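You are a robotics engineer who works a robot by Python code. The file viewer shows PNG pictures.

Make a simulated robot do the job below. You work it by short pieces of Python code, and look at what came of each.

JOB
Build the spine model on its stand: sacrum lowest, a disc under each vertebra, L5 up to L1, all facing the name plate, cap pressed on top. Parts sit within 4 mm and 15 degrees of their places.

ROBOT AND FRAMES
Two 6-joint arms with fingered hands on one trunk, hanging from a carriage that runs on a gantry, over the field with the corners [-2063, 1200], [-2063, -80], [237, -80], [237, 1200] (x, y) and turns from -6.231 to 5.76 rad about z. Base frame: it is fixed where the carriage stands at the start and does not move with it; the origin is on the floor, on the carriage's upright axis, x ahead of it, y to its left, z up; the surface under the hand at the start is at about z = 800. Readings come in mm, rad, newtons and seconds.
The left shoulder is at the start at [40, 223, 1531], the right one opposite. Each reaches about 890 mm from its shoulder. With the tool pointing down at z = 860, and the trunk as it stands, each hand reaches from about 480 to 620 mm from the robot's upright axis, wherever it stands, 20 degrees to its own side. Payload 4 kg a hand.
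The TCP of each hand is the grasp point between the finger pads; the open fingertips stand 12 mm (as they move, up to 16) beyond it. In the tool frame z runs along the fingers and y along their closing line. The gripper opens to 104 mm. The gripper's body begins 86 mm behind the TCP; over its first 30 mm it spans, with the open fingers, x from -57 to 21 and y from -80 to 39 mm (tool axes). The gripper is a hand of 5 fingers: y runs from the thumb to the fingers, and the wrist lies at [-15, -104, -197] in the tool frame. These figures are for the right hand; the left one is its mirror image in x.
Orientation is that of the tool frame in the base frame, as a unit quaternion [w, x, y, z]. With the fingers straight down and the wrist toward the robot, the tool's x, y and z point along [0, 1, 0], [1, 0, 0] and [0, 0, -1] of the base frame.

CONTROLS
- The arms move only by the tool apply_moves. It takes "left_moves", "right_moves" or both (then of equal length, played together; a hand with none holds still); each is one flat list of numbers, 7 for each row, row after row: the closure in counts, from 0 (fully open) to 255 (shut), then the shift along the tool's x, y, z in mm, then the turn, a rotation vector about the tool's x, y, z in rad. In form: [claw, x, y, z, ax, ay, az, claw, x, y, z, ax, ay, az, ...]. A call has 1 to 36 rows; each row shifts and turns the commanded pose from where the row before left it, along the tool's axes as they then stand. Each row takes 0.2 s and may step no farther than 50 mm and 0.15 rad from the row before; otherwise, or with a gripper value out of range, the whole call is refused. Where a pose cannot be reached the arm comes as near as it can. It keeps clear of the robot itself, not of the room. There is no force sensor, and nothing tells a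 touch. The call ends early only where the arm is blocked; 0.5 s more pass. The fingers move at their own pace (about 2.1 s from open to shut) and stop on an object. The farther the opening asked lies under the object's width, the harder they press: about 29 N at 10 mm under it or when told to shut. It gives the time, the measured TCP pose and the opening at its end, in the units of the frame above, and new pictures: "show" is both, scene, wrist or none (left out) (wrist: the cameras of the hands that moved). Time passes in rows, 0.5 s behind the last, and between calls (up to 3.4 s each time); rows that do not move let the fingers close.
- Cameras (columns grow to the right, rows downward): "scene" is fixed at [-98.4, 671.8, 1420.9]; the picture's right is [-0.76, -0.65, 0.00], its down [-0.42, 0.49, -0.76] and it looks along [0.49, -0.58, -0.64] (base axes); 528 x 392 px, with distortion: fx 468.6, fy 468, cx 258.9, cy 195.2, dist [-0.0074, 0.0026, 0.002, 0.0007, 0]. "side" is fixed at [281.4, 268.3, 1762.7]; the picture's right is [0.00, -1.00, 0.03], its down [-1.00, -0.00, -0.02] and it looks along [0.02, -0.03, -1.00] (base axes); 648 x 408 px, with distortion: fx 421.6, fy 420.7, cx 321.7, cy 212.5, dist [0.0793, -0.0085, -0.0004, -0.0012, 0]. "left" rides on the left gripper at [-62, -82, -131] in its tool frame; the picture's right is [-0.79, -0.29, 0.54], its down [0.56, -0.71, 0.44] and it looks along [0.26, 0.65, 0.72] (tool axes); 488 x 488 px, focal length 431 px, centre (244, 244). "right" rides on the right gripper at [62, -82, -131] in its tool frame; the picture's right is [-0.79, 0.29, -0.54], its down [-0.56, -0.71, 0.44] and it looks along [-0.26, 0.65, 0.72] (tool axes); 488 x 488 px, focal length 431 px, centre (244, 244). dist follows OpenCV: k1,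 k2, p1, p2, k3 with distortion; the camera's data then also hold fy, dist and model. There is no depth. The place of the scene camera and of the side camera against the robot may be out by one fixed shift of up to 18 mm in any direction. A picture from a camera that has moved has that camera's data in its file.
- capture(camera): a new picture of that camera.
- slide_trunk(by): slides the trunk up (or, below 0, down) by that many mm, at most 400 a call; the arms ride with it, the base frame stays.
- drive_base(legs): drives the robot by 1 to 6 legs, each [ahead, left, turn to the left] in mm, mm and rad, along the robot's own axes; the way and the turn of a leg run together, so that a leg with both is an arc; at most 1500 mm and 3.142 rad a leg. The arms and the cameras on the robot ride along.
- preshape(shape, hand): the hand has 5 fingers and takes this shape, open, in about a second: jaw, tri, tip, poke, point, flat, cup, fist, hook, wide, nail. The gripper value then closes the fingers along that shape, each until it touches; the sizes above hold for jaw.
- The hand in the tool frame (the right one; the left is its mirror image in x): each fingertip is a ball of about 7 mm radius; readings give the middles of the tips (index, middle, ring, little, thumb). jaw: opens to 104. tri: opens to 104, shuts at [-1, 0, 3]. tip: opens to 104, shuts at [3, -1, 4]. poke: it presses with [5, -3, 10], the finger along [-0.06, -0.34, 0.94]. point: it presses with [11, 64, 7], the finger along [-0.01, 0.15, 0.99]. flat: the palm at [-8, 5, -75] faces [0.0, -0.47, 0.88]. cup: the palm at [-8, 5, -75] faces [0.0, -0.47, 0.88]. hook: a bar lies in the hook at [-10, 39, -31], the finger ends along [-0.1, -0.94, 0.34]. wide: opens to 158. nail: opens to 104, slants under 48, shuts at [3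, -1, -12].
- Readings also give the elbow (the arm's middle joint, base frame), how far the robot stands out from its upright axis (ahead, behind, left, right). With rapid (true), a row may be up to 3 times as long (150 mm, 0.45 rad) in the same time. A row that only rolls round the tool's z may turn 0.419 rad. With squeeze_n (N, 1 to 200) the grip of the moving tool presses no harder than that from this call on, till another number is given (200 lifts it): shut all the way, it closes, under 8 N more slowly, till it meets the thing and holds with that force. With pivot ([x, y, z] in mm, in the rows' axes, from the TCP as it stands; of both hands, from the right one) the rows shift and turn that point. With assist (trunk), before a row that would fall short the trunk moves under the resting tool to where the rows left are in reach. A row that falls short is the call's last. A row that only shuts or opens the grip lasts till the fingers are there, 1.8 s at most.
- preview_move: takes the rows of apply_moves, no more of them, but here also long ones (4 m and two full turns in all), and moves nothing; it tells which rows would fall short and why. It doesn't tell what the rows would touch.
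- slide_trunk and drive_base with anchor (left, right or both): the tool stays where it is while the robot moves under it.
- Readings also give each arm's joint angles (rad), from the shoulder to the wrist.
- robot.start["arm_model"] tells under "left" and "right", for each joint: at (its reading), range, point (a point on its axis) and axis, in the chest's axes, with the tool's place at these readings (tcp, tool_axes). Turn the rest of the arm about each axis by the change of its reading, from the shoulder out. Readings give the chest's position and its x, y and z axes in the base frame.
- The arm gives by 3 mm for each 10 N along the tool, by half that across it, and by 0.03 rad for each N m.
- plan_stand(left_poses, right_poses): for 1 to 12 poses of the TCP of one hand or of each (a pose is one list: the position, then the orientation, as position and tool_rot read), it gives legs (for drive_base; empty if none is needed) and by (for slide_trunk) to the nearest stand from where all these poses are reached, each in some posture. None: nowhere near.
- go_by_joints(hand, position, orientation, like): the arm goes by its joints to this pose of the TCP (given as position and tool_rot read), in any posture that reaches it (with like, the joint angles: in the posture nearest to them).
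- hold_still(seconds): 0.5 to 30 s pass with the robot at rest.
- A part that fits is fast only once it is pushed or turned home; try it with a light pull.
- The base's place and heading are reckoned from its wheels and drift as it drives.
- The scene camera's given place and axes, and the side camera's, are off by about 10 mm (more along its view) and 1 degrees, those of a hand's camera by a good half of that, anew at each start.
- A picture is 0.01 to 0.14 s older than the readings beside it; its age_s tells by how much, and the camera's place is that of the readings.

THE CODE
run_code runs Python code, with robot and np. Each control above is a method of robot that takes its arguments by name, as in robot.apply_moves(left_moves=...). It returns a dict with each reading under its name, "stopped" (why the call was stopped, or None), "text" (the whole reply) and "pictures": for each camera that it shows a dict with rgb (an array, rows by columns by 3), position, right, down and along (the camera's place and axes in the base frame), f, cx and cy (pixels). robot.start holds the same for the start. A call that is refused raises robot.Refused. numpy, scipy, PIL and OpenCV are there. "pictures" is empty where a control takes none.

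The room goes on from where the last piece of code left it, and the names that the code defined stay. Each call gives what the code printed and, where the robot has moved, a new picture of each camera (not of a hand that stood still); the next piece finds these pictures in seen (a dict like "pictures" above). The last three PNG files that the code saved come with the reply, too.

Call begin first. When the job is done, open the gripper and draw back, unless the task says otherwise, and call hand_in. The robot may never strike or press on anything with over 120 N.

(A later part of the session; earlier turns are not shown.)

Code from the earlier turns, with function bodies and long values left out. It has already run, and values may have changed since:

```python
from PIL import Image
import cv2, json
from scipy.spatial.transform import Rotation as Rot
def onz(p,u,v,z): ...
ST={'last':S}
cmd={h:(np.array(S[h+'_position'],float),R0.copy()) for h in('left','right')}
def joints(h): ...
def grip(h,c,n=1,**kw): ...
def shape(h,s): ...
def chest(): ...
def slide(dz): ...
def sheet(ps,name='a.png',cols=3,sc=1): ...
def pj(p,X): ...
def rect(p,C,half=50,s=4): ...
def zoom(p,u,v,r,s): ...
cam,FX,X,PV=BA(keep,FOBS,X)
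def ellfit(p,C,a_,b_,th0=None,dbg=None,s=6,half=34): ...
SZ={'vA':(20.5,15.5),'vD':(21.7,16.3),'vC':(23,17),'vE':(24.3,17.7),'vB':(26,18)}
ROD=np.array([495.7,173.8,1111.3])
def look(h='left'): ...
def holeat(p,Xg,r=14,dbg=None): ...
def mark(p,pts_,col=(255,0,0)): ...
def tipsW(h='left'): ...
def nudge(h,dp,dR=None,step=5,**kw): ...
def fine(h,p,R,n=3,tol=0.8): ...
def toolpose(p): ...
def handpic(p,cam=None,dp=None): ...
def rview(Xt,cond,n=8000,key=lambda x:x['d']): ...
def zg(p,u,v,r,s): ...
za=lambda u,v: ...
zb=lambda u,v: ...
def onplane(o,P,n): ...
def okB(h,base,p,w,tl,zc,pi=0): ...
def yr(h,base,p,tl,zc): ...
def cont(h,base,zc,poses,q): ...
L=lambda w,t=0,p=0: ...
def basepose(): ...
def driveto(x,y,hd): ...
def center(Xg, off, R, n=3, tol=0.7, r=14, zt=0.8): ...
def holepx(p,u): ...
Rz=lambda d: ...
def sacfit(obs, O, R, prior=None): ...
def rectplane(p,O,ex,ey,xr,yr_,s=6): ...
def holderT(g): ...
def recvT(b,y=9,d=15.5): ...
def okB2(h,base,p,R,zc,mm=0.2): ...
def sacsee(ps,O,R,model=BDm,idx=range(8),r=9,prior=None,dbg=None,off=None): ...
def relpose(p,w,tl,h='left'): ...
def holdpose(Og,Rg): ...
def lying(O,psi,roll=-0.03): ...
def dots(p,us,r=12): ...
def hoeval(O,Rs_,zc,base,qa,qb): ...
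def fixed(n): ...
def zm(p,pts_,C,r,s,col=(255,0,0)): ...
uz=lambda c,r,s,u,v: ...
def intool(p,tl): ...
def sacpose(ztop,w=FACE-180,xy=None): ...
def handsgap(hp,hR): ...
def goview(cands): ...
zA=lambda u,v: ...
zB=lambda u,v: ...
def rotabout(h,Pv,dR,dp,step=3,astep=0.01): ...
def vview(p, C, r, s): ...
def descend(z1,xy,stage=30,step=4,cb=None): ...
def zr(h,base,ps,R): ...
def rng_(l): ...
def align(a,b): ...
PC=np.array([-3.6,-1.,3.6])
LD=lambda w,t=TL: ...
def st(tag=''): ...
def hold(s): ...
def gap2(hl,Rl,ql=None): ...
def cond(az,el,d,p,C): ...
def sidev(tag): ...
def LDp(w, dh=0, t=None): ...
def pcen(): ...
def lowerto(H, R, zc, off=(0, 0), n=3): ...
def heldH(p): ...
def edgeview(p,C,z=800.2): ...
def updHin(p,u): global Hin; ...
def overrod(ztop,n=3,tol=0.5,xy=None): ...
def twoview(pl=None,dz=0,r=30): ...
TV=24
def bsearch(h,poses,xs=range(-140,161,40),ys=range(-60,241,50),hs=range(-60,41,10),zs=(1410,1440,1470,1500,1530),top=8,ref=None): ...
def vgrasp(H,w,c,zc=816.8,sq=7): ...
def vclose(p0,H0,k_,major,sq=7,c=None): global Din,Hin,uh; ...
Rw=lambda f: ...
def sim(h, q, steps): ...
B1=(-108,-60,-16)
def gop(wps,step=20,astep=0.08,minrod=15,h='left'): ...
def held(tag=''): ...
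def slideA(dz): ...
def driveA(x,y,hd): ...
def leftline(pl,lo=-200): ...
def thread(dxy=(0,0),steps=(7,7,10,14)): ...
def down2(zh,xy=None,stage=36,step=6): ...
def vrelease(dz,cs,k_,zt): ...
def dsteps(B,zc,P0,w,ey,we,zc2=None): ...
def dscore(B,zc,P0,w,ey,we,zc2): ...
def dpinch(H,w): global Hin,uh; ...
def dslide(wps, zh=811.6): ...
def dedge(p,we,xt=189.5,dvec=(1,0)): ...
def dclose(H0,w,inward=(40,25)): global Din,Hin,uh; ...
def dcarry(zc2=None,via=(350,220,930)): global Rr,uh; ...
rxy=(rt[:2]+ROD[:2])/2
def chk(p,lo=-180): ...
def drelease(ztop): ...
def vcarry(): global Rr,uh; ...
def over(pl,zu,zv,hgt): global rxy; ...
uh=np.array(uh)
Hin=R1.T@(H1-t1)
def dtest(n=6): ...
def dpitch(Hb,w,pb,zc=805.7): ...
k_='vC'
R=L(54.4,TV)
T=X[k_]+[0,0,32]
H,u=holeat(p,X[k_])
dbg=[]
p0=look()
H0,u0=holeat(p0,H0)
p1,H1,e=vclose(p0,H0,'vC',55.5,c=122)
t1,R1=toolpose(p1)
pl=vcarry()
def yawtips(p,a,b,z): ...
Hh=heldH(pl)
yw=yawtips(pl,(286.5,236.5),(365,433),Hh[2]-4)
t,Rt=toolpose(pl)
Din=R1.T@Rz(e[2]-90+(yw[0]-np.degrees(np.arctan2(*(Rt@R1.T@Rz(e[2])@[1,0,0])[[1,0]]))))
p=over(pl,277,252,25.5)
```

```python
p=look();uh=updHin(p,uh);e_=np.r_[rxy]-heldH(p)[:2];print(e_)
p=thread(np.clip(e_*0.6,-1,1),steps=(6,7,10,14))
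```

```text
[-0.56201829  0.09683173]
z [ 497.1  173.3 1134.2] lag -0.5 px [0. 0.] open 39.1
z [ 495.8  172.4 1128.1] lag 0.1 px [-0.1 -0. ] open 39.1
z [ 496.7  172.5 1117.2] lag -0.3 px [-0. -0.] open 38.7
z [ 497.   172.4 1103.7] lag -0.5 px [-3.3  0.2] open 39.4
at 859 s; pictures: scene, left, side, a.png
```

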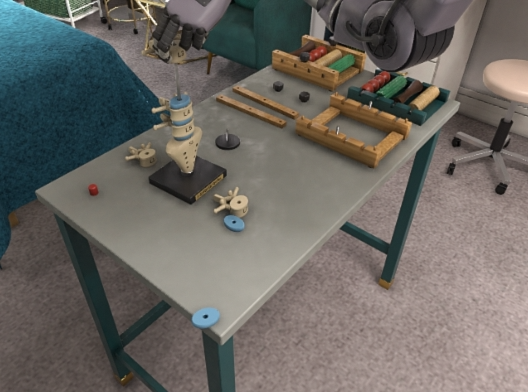

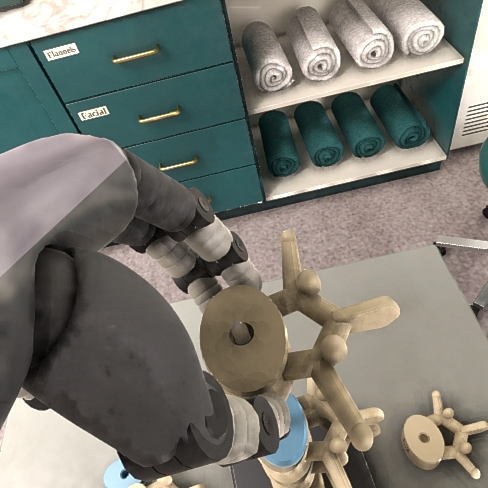

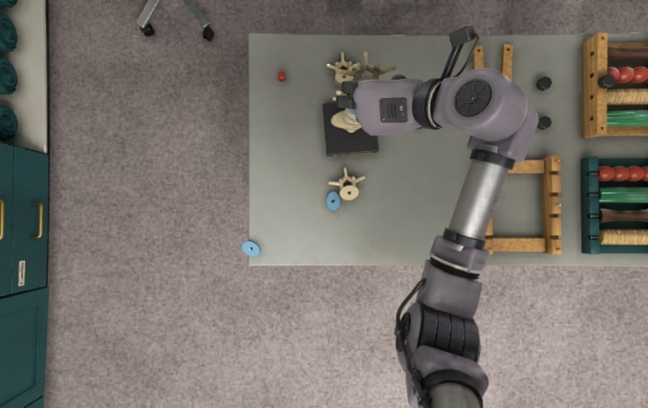

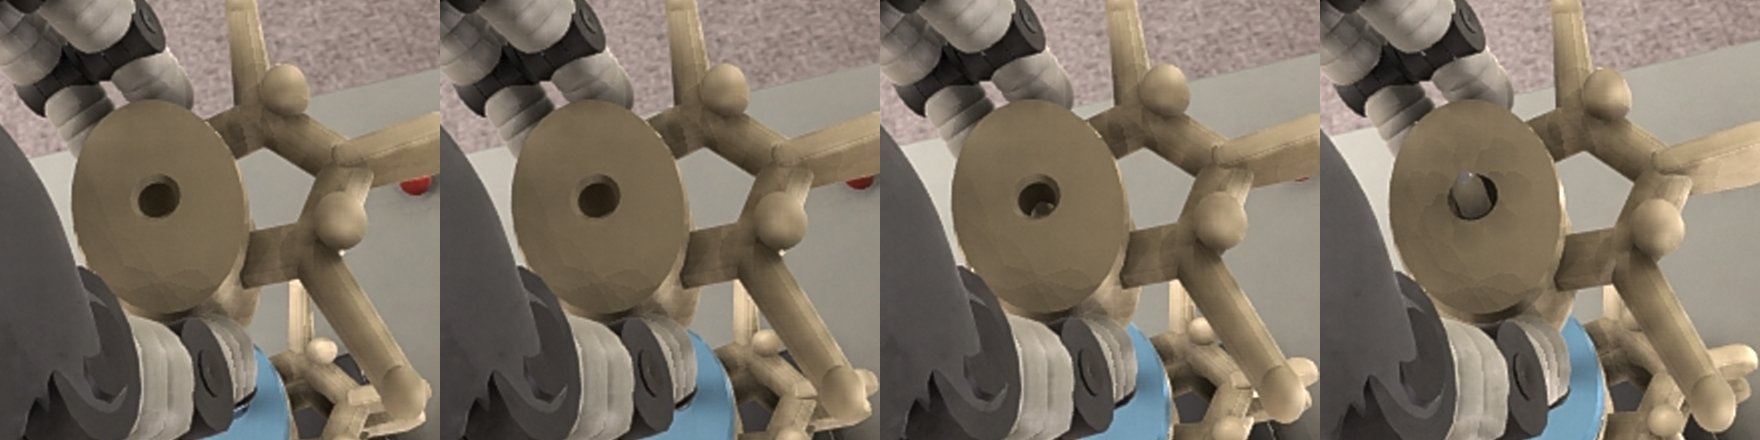

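```python
p=down2(1021.5+4,xy=(495.9,173.4))
dbg=[];e=ellfit(p,heldH(p),*SZ['vC'],95,dbg=dbg);print(e)
if abs(e[2]-95.1)<6: vrelease(np.clip(1021.7-heldH(p)[2],-6,0),(155,135,115,97),'vC',1022.2)
```

```text
{'err': 0.0, 'margin': 0.37, 'rod': 19, 'fing': 2, 'tab': 262, 'dq': 0.06, 'sv': 0.412, 'q': array([ 0.28, -0.02,  1.22, -0.78, -1.47,  2.21])} every row is in reach
[[496.1, 174.6, 1062.8], [493.4, 174.0, 1027.0], [495.4, 174.5, 1018.9]]
[ 497.   174.5 1025.2] 39.3
[496.40956909 174.17841783  94.5203211   47.60663694  33.20037374]
seat [ 497.   173.2 1022.2] lag [2.  0.5 2.8]
open 63.5
[495.8 173.7  92.5  45.5  34.3]
at 871 s; pictures: scene, left, side, a.png
```

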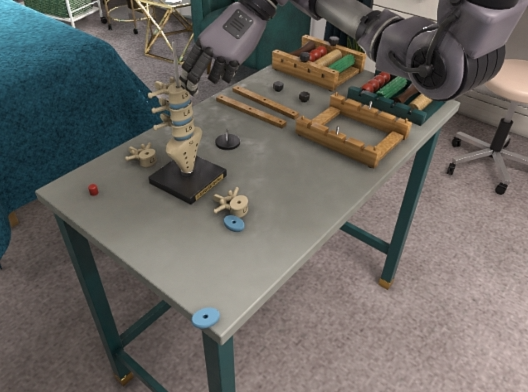

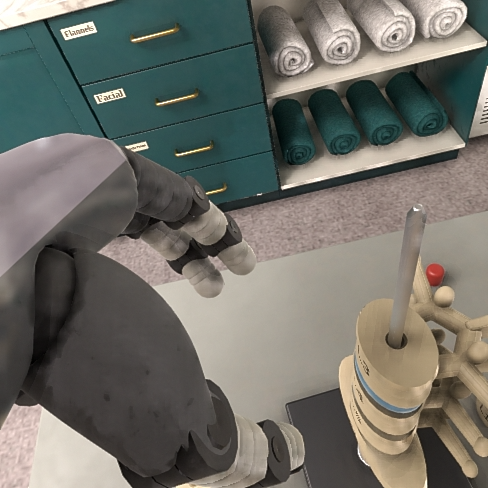

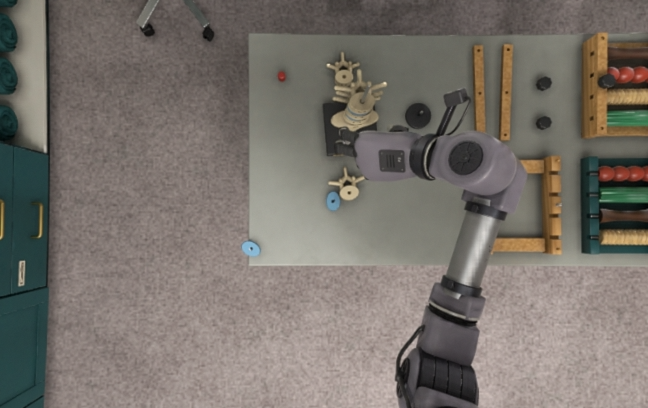

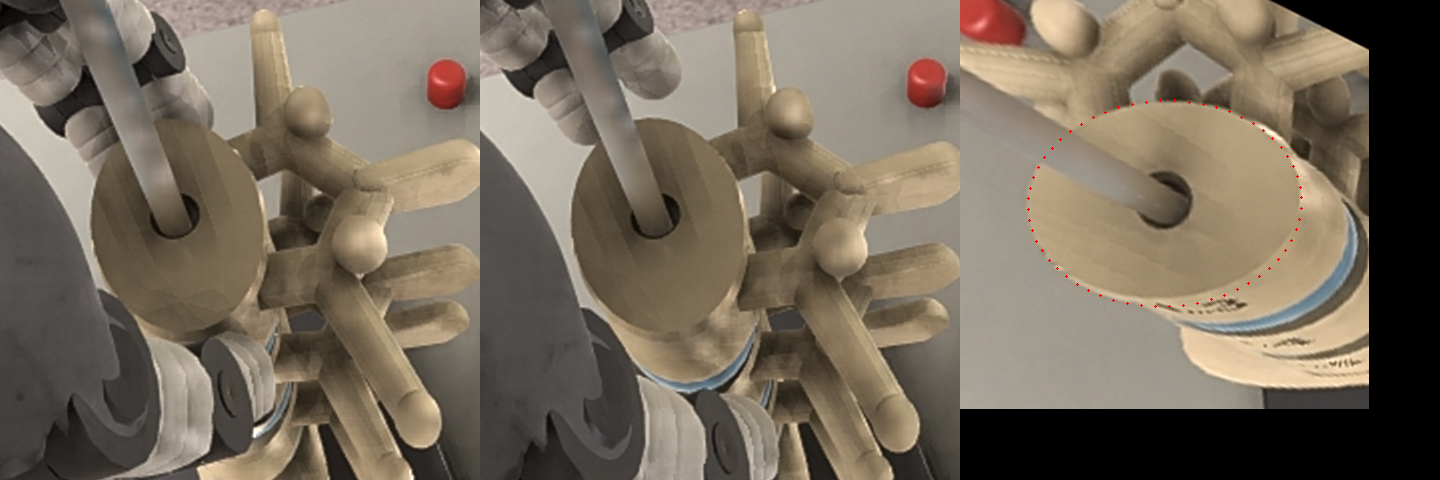

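```python
sd=fixed('side');sc=fixed('scene')
g=onz(sc,233.7,221.7,809.4);print(g,onz(sd,333.5,201,809.4))
dbg=[];print(ellfit(sd,onz(sd,333.5,201,809.4),22,16,None,dbg=dbg))
X['d2']=np.r_[g[:2],809.4]
R=LDp(95,2)
for name,ps in (('pick',[(X['d2']+[0,0,2],R),(X['d2']+[0,0,60],R),(np.array([250,200,811.]),LDp(50,2))]),('all',[(X['d2']+[0,0,2],R),(X['d2']+[0,0,50],R),(np.array([250,170,811.]),LDp(50,2)),(np.array([190,130,807.]),LDp(0,-5.5))])):
    o=bsearch('left',ps,xs=range(-300,-60,30),ys=(-65,-20),hs=range(-45,-5,4),zs=(1400,1430,1460),top=8);print(name,[(float(a),b,c) for a,b,c in o])
sheet(dbg,'a.png')
```

```text
[326.11111881 213.38927597 809.4       ] [325.75650508 211.74810399 809.4       ]
[326.57747107 213.2427371    1.59143425  43.15647748  29.75076463]
pick [(0.41, (-120, -65, -21), 1400), (0.4, (-120, -65, -21), 1430), (0.42, (-120, -65, -25), 1400), (0.43, (-150, -65, -21), 1400), (0.42, (-150, -65, -21), 1430), (0.4, (-150, -65, -21), 1460), (0.42, (-150, -65, -25), 1400), (0.41, (-150, -65, -25), 1430)]
all [(0.43, (-180, -65, -21), 1400), (0.41, (-210, -65, -17), 1400), (0.4, (-210, -65, -17), 1430), (0.39, (-180, -65, -17), 1400), (0.39, (-180, -65, -17), 1430), (0.47, (-210, -65, -21), 1400), (0.42, (-240, -65, -17), 1400), (0.42, (-240, -65, -17), 1430)]
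at 871 s; pictures: a.png
```

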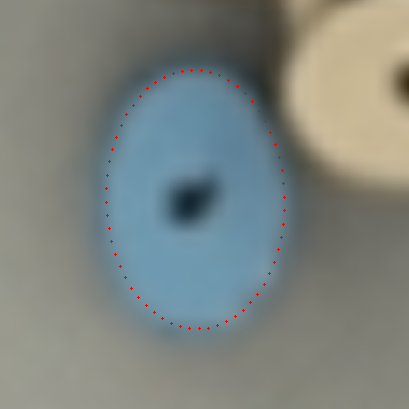

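```python
driveto(-210,-65,-17)
shape('left','poke');print(ST['last']['left_fingertips'])
R=L(40,5,0)
gop([((310,190,1000),R)],step=25,astep=0.1,minrod=30)
slide(1425-chest()[0][2])
gop([((315,205,865),R)])
p=look();H,u=holeat(p,X['d2']);dbg=[];e=ellfit(p,H,21.8,15.3,2,dbg=dbg);print(H,u,e);Hv,_=holeat(p,X['vD']);print(Hv)
sheet([p['rgb'],rect(p,H,60,4)],'a.png',2)
for pi in(-30,30):print(pi,(L(0,0,pi)@[0.06,-0.34,0.94]).round(2))
```

```text
[-209.2, -62.3, -0.3] [-208.0, -65.5, 1527.8] None
[-208.   -65.5  -17. ]
[[-5.6, 2.8, 3.4], [10.6, -3.9, -41.7], [25.6, -6.9, -52.0], [41.5, -9.5, -57.1], [-11.5, 1.1, -37.7]]
trunk [-207.0, -65.0, 1423.4] [0.8 1.1 2.4] None
[326.46180056 215.00989406 809.4       ] (np.float64(293.62883867225526), np.float64(354.9756559350958)) [326.48623276 215.26464272   0.56262929  44.83547443  30.28507904]
[345.43216361 178.29722002 825.43953978]
-30 [ 0.18  0.06 -0.98]
30 [-0.76  0.06 -0.64]
at 880 s; pictures: scene, right, left, side, a.png
```

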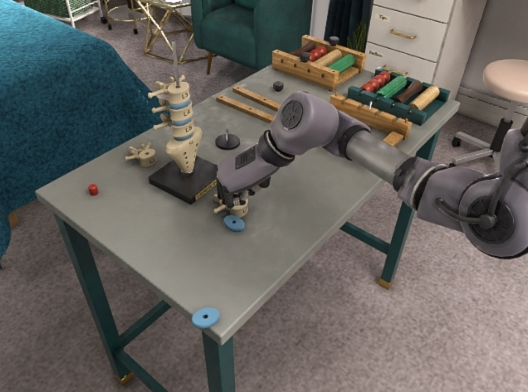

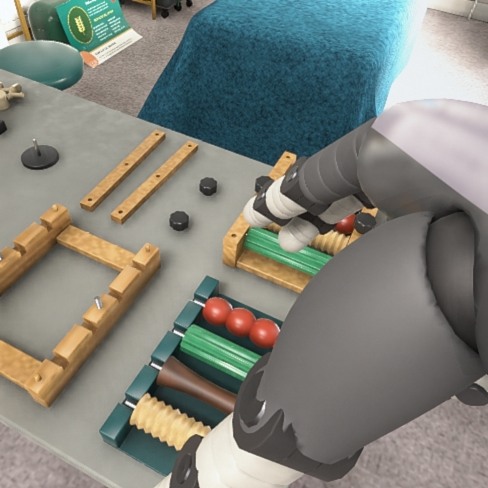

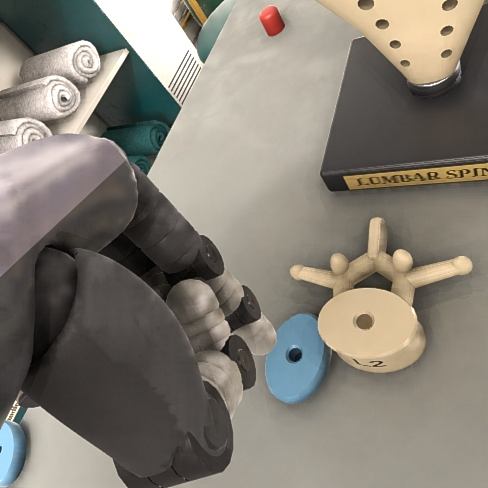

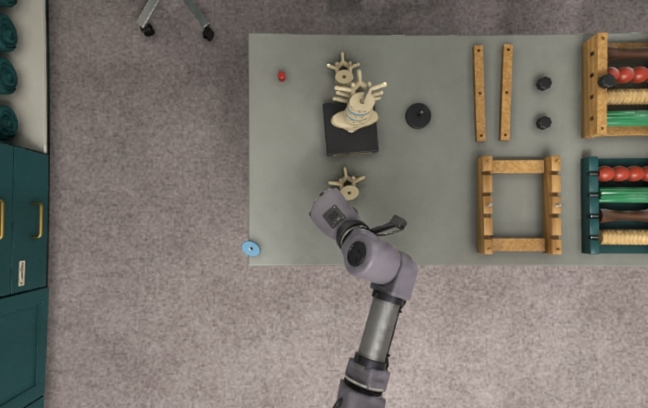

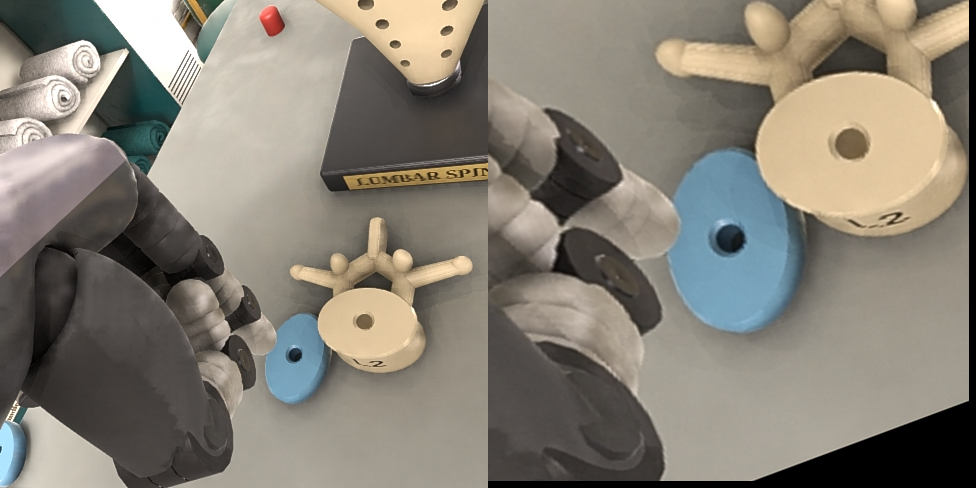

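```python
PK=np.array([-5.6,2.8,3.4]);R=L(40,5,-22)
gop([(np.r_[H[:2],835]-R@PK,R)],step=12)
p=look();H,u=holeat(p,H);t,Rt=toolpose(p);e=np.r_[H[:2],823]-(t+Rt@PK);print(H,e);nudge('left',e,step=4)
p1=look();t,Rt=toolpose(p1);e=np.r_[H[:2],816]-(t+Rt@PK);print(e);nudge('left',e*[0.7,0.7,1],step=2);st()
p2=look();t,Rt=toolpose(p2);print(t+Rt@PK)
nudge('left',(-10,7,0),step=2);p3=look();t,Rt=toolpose(p3);print(t+Rt@PK);st()
sheet([zoom(x,290,350,100,2.4) for x in(p1,p2,p3)],'a.png',3)
```

```text
[325.80837748 214.34769739 809.4       ] [  0.17984233  -2.66466999 -11.7863237 ]
[-2.55696702  2.01038503 -8.1569391 ]
 cmd z 816.7 err [-0.2  0.3  0.2] [ 3. -3.  4.] tips z [813.7 854.1] [[-4.5, -1.5, 3.3], [-7.0, -3.1, -41.0]]
[324.94346761 213.86629062 815.92475535]
[314.75257076 220.45168554 816.9283729 ]
 cmd z 816.7 err [ 0.2 -0.5  2.1] [ 3. -3.  4.] tips z [816.6 856. ] [[-5.6, 0.2, 3.0], [-7.0, -3.1, -41.0]]
at 885 s; pictures: scene, left, side, a.png
```

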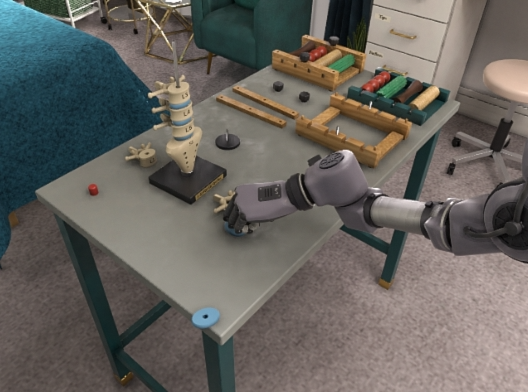

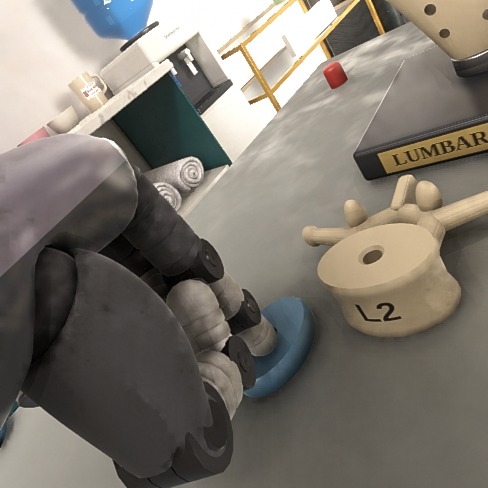

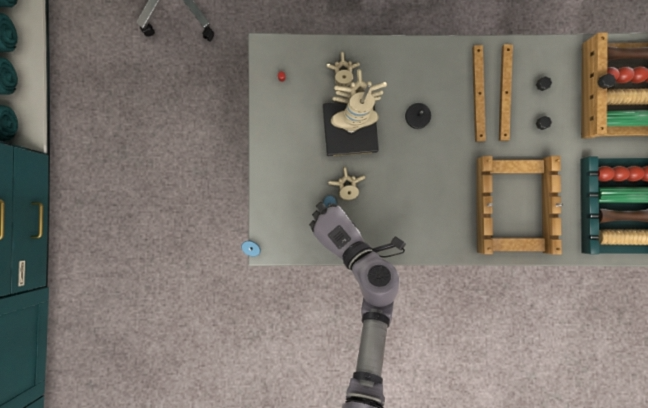

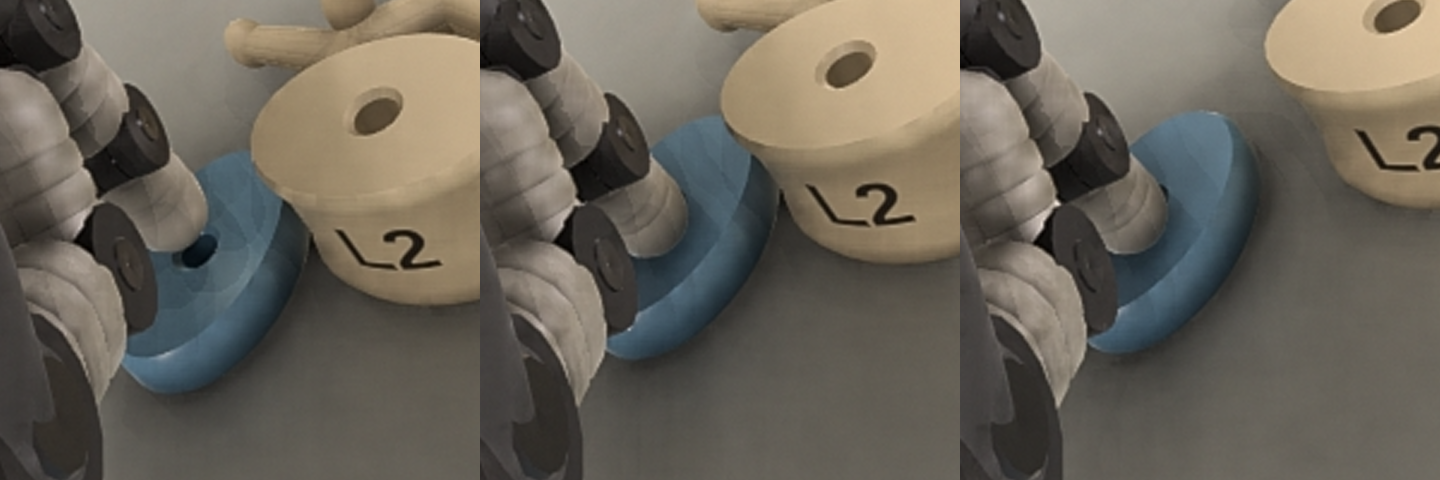

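```python
nudge('left',(-35,-3,0),step=3);st()
nudge('left',(0,0,12),step=4);gop([(cmd['left'][0]+[0,0,50],None)])
p=look();t,Rt=toolpose(p);g=t+Rt@PK;H,u=holeat(p,np.r_[g[:2],809.4],r=22);dbg=[];e=ellfit(p,H,21.8,15.3,None,dbg=dbg);print(H,u,e)
shape('left','tip');grip('left',125,1)
sheet([p['rgb'],dbg[0]],'a.png',2)
```

```text
cmd z 816.7 err [-1.6  0.   1.9] [ 3. -3.  4.] tips z [816.1 855.8] [[-6.4, 1.8, 4.1], [-7.0, -3.1, -41.0]]
[282.46451729 219.57853398 809.4       ] (np.float64(331.19718533531676), np.float64(414.05139647479047)) [281.9057401  219.5173703    7.53137286  45.88476039  31.45664486]
at 893 s; pictures: scene, left, side, a.png
```

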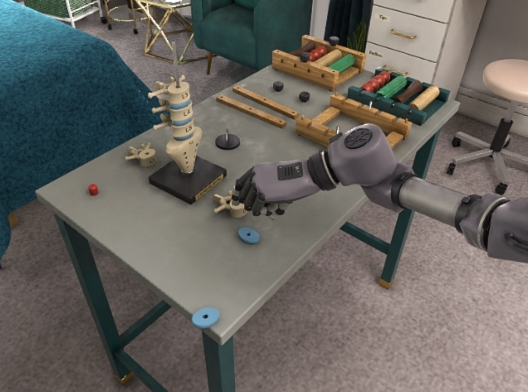

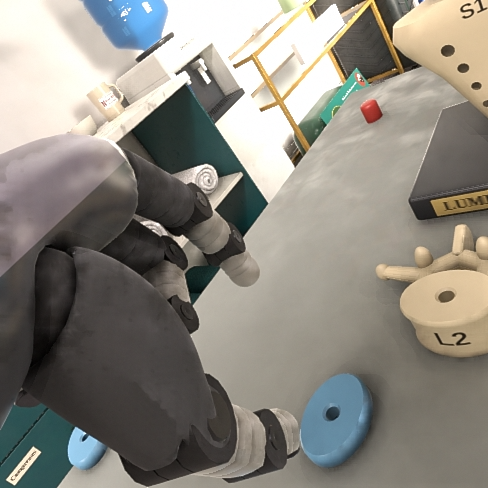

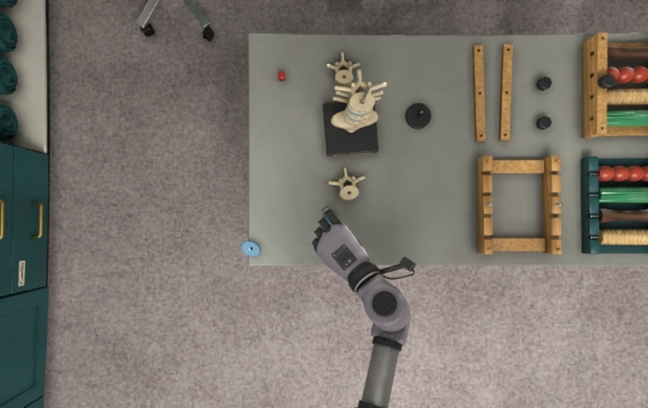

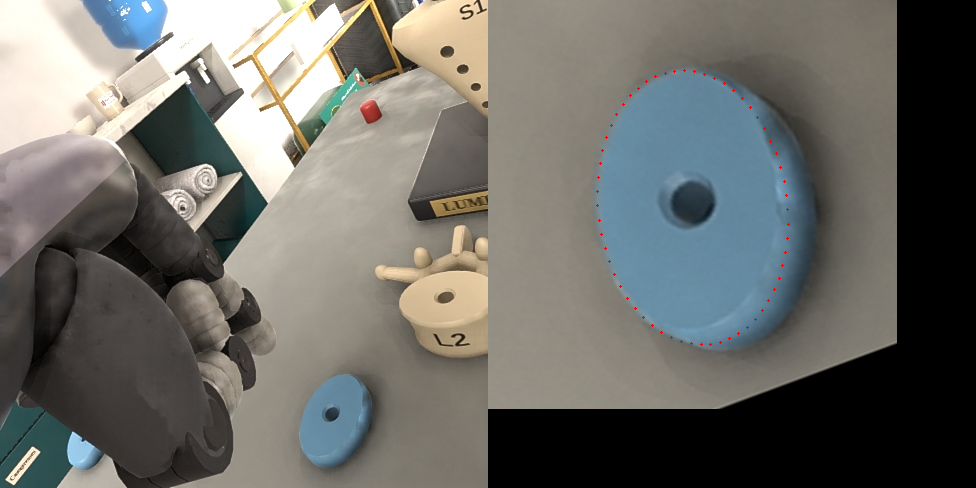

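```python
X['d2']=H.copy();B=basepose();zc=chest()[0][2]
def dp_(x,y,z,w,dh=2): R=LDp(w,dh);return (B,zc,np.array([x,y,z])-R@PC,R)
s=[(B,zc,*cmd['left']),dp_(*H[:2],850,98),dp_(*H[:2],810,98),dp_(262,200,812,70),dp_(240,175,812,40),dp_(220,150,812,12),dp_(200,125,812,-6),dp_(190,125,806,-6,-5.5)]
print(np.array(sim('left',joints('left'),s)[0],float))
```

```text
[[0.   0.43 0.32 0.03]
 [0.   0.44 0.41 0.03]
 [0.   0.44 0.36 0.04]
 [0.   0.47 0.3  0.07]
 [0.   0.55 0.29 0.15]
 [0.   0.64 0.34 0.24]
 [0.   0.64 0.24 0.24]]
at 893 s; pictures: none, as the robot has not moved
```

```python
def dpinch(H,w,zc=809.2):
    global Hin,uh
    R=LDp(w,2);v=ST['verb'];ST['verb']=False
    grip('left',140,1,squeeze_n=3)
    H=lowerto(H,R,zc+0.6);ST['verb']=False
    p0,H=center(H,np.array([0,0,zc-H[2]])-R@PC,R,n=1,zt=0.7,tol=1.3)
    H0,u0=holeat(p0,H);dbg=[];e=ellfit(p0,H0,21.8,15.3,w+90,dbg=dbg);t,Rt=toolpose(p0);print('pre',H0.round(1),np.round(u0,1),e.round(1),(Rt.T@(H0-t)).round(1))
    grip('left',165,1);grip('left',255,3,squeeze_n=3);st('shut')
    p1=look();H1,u1=holeat(p1,H0);t1,R1=toolpose(p1);Hin=R1.T@(H1-t1);print(H1.round(1),np.round(u1,1),Hin.round(1),ST['last']['left_opening'])
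    nudge('left',(0,0,3),step=2);p2=look();uh=holepx(p2,u1);print(uh.round(1));st()
    sheet([zoom(x,265,345,100,2) for x in(p0,p1,p2)]+dbg,'a.png',4);ST['verb']=v
R=LDp(97,2);gop([(np.r_[H[:2],865]-R@PC,R),(np.r_[H[:2],836]-R@PC,R)])
p=look();H,u=holeat(p,H);e=ellfit(p,H,21.8,15.3,8);print(H,e)
assert abs((e[2]-8+90)%180-90)<7
dpinch(H,90+((e[2]+90)%180-90+8)/2);Image.open('a.png').save('b.png')
p=dslide([(262,200,70),(240,175,40),(222,150,12),(210,130,-4),(201,125,-6)])
```

```text
[283.285292   220.10751499 809.4       ] [283.7730496  220.32137665   2.43808416  44.01200482  30.14361047]
  hole [283.8 220.4 809.4] e [ 1.1  0.7 -5.1] rot [-4.  4. -4.]
  hole [283.7 220.1 809.4] e [ 0.6  0.1 -0.7] rot [-4.  3. -3.]
down cmd z 810.7 err [-1.4 -1.   0.6] [ 5. -6.  5.] tips z [809.  811.5] [[-8.1, 30.2, 3.6], [-0.3, -31.7, 3.0]]
  hole [283.5 219.4 809.4] e [ 0.6 -0.3 -0.6] rot [-4.  3. -5.]
pre [283.5 219.4 809.4] [258.  342.7] [282.9 219.8   0.2  45.1  30.1] [-3.9 -1.4  4.3]
shut cmd z 810.7 err [-1.3 -1.1  0.8] [ 3. -4.  4.] tips z [809.  810.6] [[-6.4, 19.9, 3.9], [-0.2, -21.9, 3.3]]
[283.3 219.2 809.4] [257.4 343.2] [-3.6 -1.4  4.3] 27.8
[257.6 343.8]
 cmd z 813.7 err [-0.2  0.3  1.6] [ 2. -4.  2.] tips z [812.8 814.4] [[-6.4, 19.9, 3.9], [-0.2, -21.9, 3.3]]
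[-1.6  1.4] [261.5 200.4 810.1] 27.6
[-0.6  2.2] [238.2 176.  811.3] 25.2
[0.5 1. ] [222.5 149.5 811.9] 25.2
[0.2 1.4] [210.4 131.1 812.1] 25.2
[-0.2  1.7] [201.  125.4 810.6] 25.2
at 912 s; pictures: scene, left, side, b.png, a.png
```

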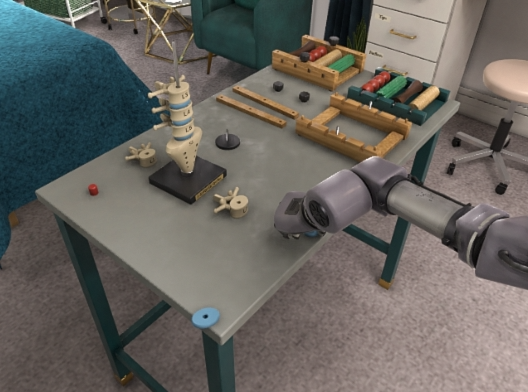

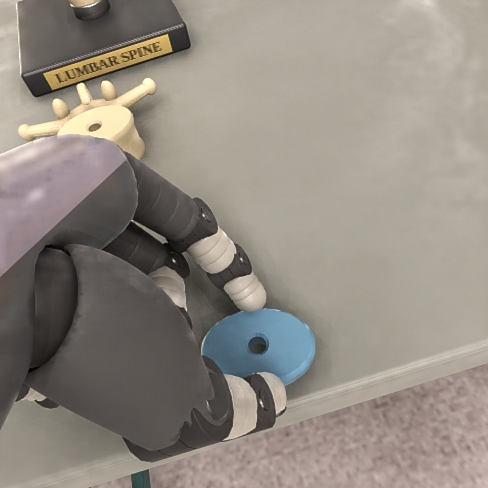

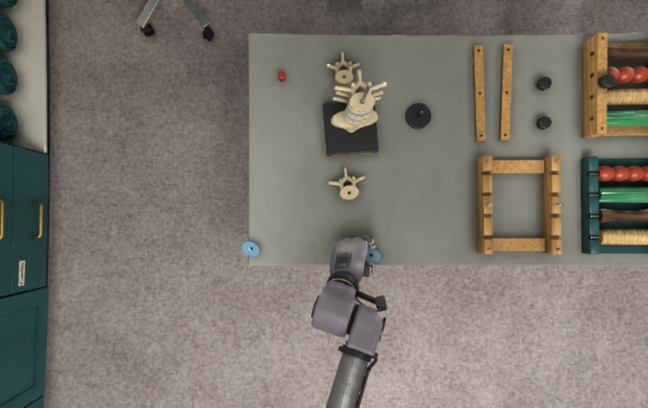

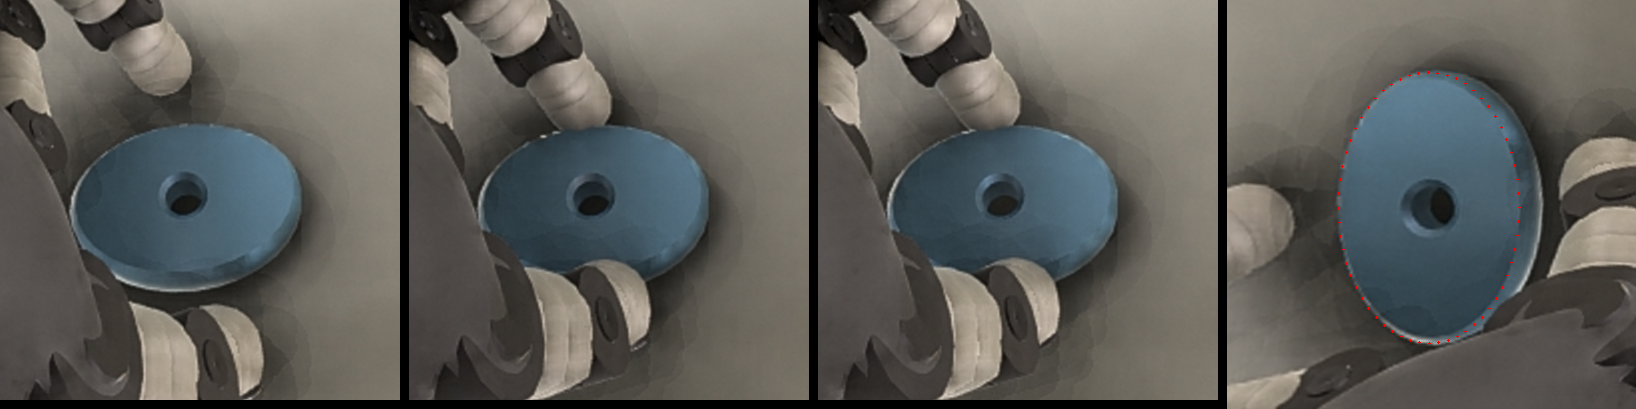

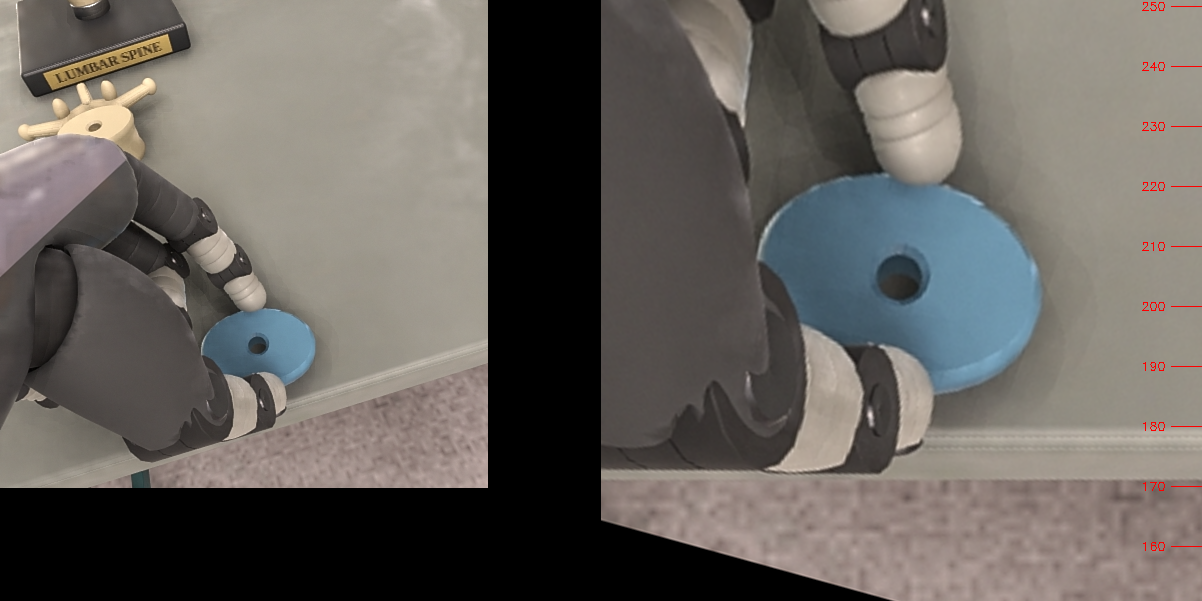

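```python
p0,H0,wd=dedge(p,-11,xt=190);print(wd)
```

```text
[-0.04823932  0.52072746] [189.2 124.6 809.8]
[189.9 124.  809.4] [190.5 124.1  75.9  45.6  30.3]
  hole [188.7 124.1 809.4] e [-1.2 -0.5  0.1] rot [-3.  3. -5.]
  hole [189.3 125.2 809.4] e [ 0.2  0.9 -2.2] rot [-3.  2. -6.]
  hole [189.3 124.7 809.4] e [-0.2  0.3  0.7] rot [-3.  0. -8.]
pitched [189.3 124.7 809.4] [255.1 338.5] pinch-hole [ 1.2 -0.  -4.4] [808.  801.4]
 cmd z 807.4 err [-1.  -0.3 -0.6] [2. 1. 4.] tips z [808.  801.4] [[-7.9, 26.9, 4.7], [0.1, -27.8, 3.9]]
-12.54286347351335
at 918 s; pictures: scene, left, side, a.png
```

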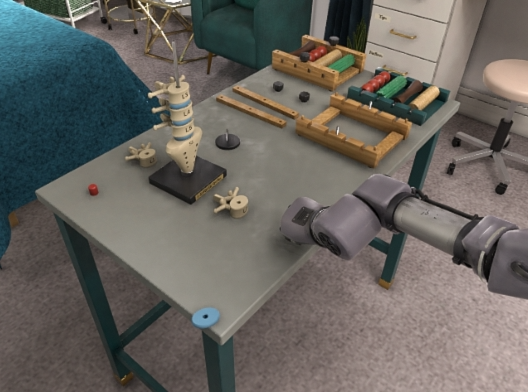

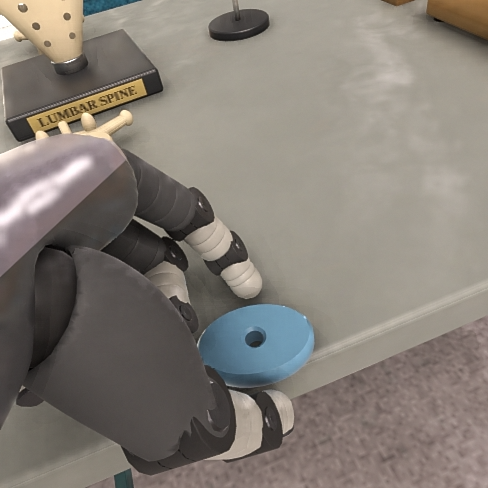

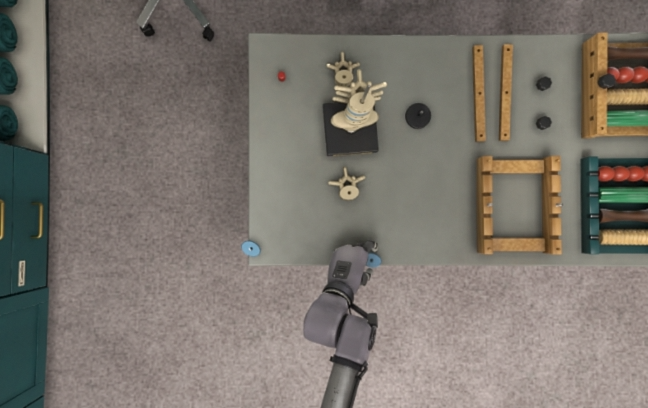

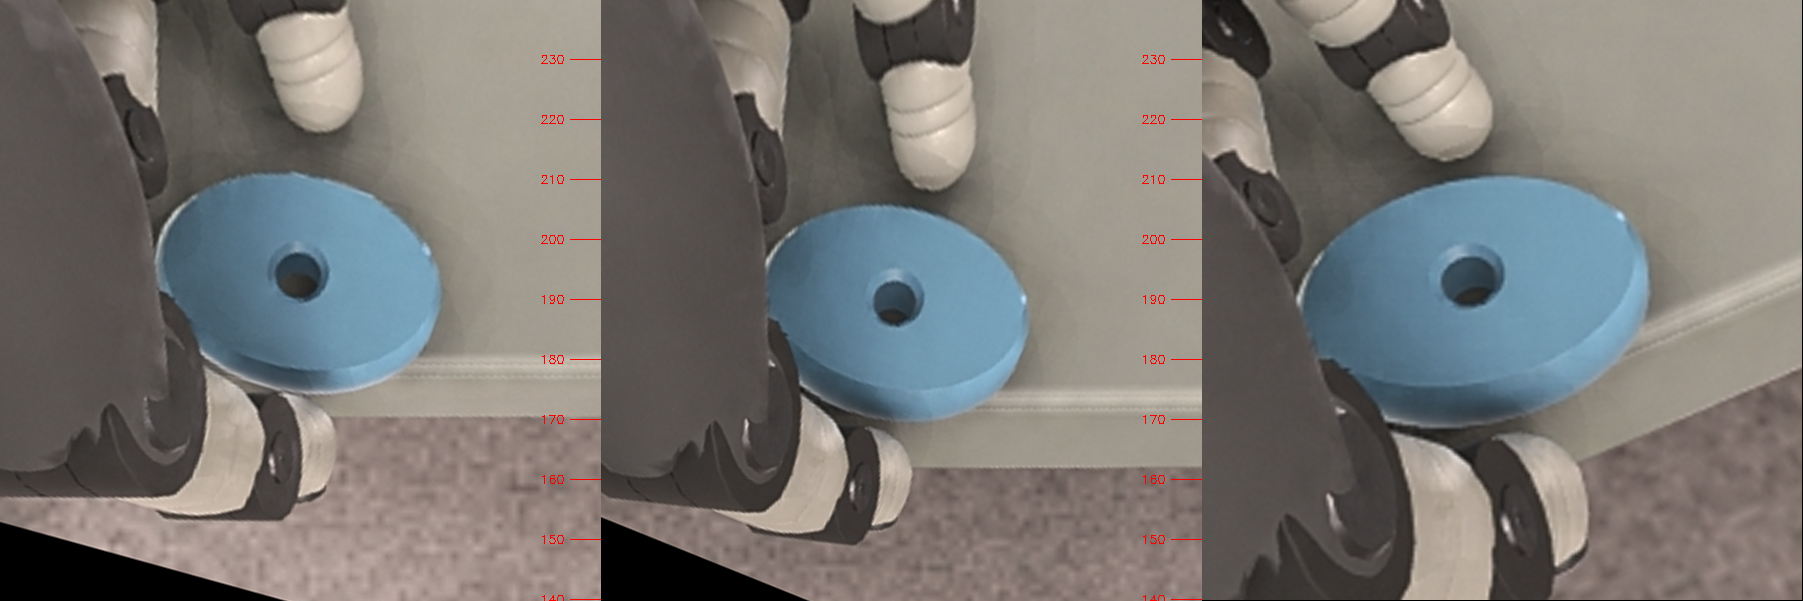

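```python
dclose(H0,-13);Image.open('a.png').save('b.png')
dtest(4)
B=basepose();zc=chest()[0][2];Rr=Rz(5.1)@Din.T;Tr=np.r_[ROD[:2],1133.];pc,Rc_=cmd['left'];W=np.array([350,220,930.])
s=[(B,zc,pc,Rc_),(B,zc,pc+[30,10,70],Rc_),(B,zc,W,Rr),(B,1510,W,Rr),(B,1510,np.array([430,235,1090.]),Rr),(B,1510,Tr+[-5,34,6],Rr),(B,1510,Tr,Rr),(B,1510,Tr-[0,0,100],Rr),(B,1510,Tr+[-8,65,-60],Rr)]
print(np.array(sim('left',joints('left'),s)[0],float))
```

```text
shut cmd z 807.4 err [-1.1 -0.5  0.6] [ 2. -2.  5.] tips z [808.8 803.7] [[-6.7, 20.9, 4.1], [0.7, -22.4, 2.7]]
[255.1 338.5] [251.2 337.3] [-3.8 -0.3 -0.1] 30.4
[251.6 337.5]
[251.3 337.5] 31.1
 held px [ 0.1 -0.6] open 30.9
[[-6.7, 20.9, 4.1], [-0.2, -22.1, 1.1]]
[[0.   0.65 0.24 0.44]
 [0.   0.66 0.28 0.57]
 [0.   0.81 0.24 0.46]
 [0.   0.79 0.25 0.49]
 [0.   0.81 0.35 0.62]
 [0.   0.89 0.4  0.51]
 [0.   0.81 0.33 0.41]
 [0.   0.86 0.32 0.46]]
at 935 s; pictures: scene, left, side, b.png, a.png
```

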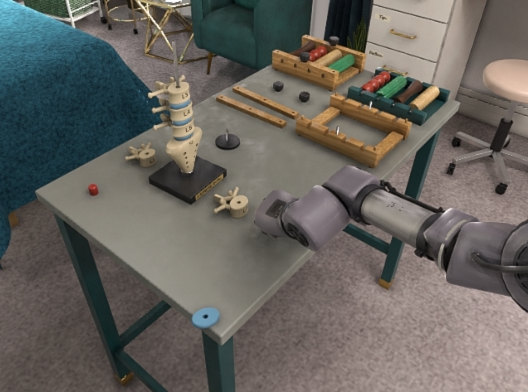

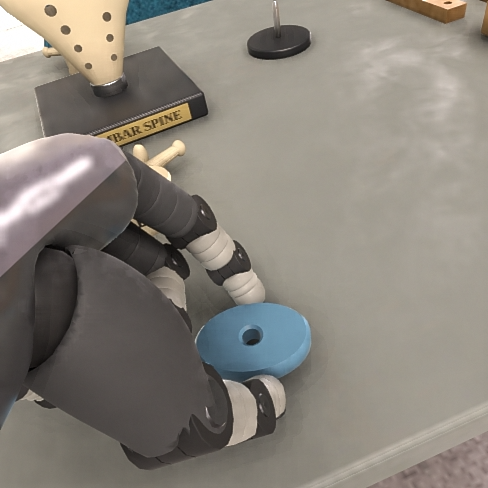

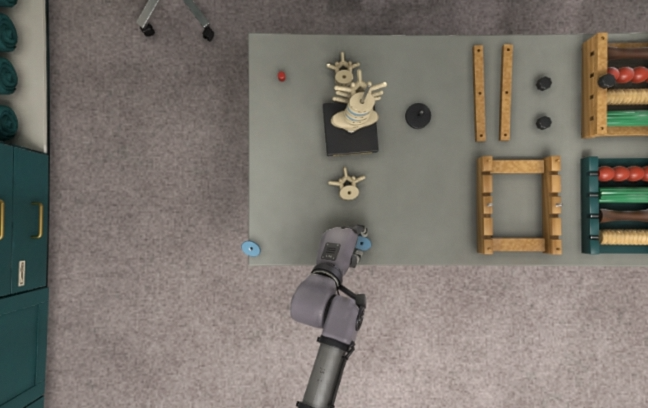

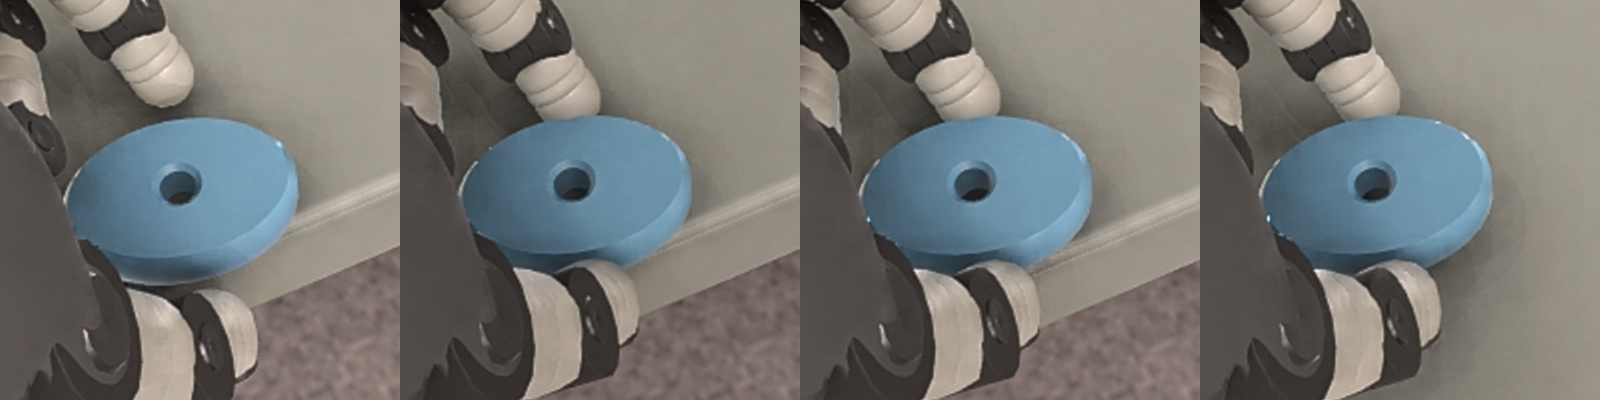

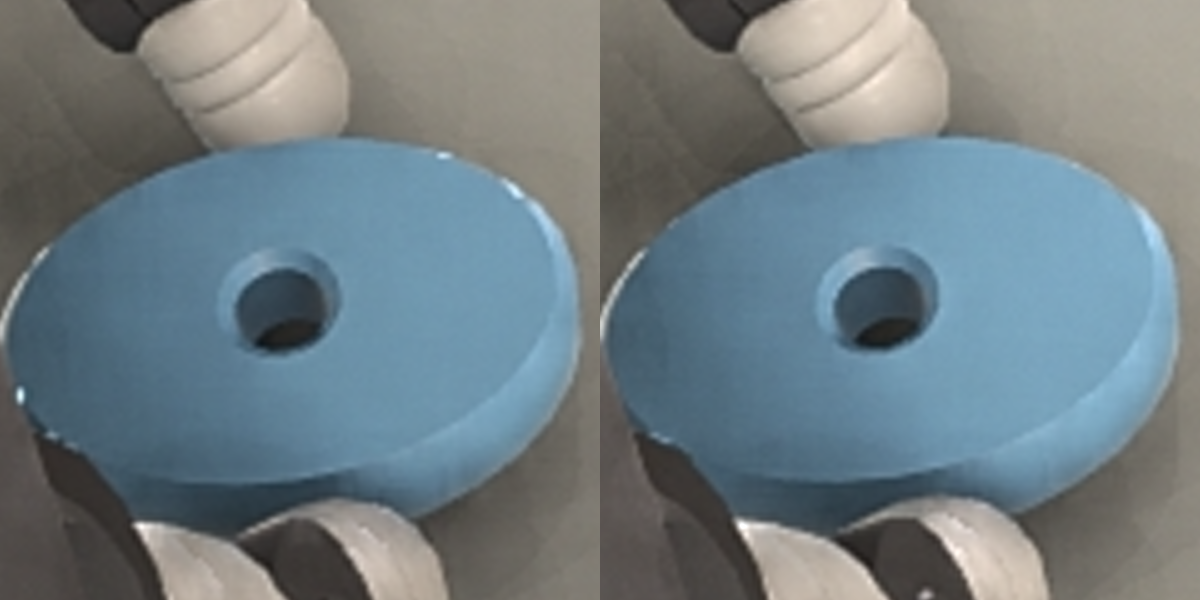

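```python
pl=dcarry(1510)
```

```text
held px [ 1.8 -2.4] open 31.2
trunk [-207.4, -65.7, 1508.4] [0.4 1.3 1.1] None
 held px [ 0.6 -1.9] open 31.1
 held px [ 0.6 -1.8] open 31.1
[491.6 206.2  92.2  44.4  30.2]
zoom centre [335. 355.] r 25 s 10
at 943 s; pictures: scene, right, left, side, a.png
```

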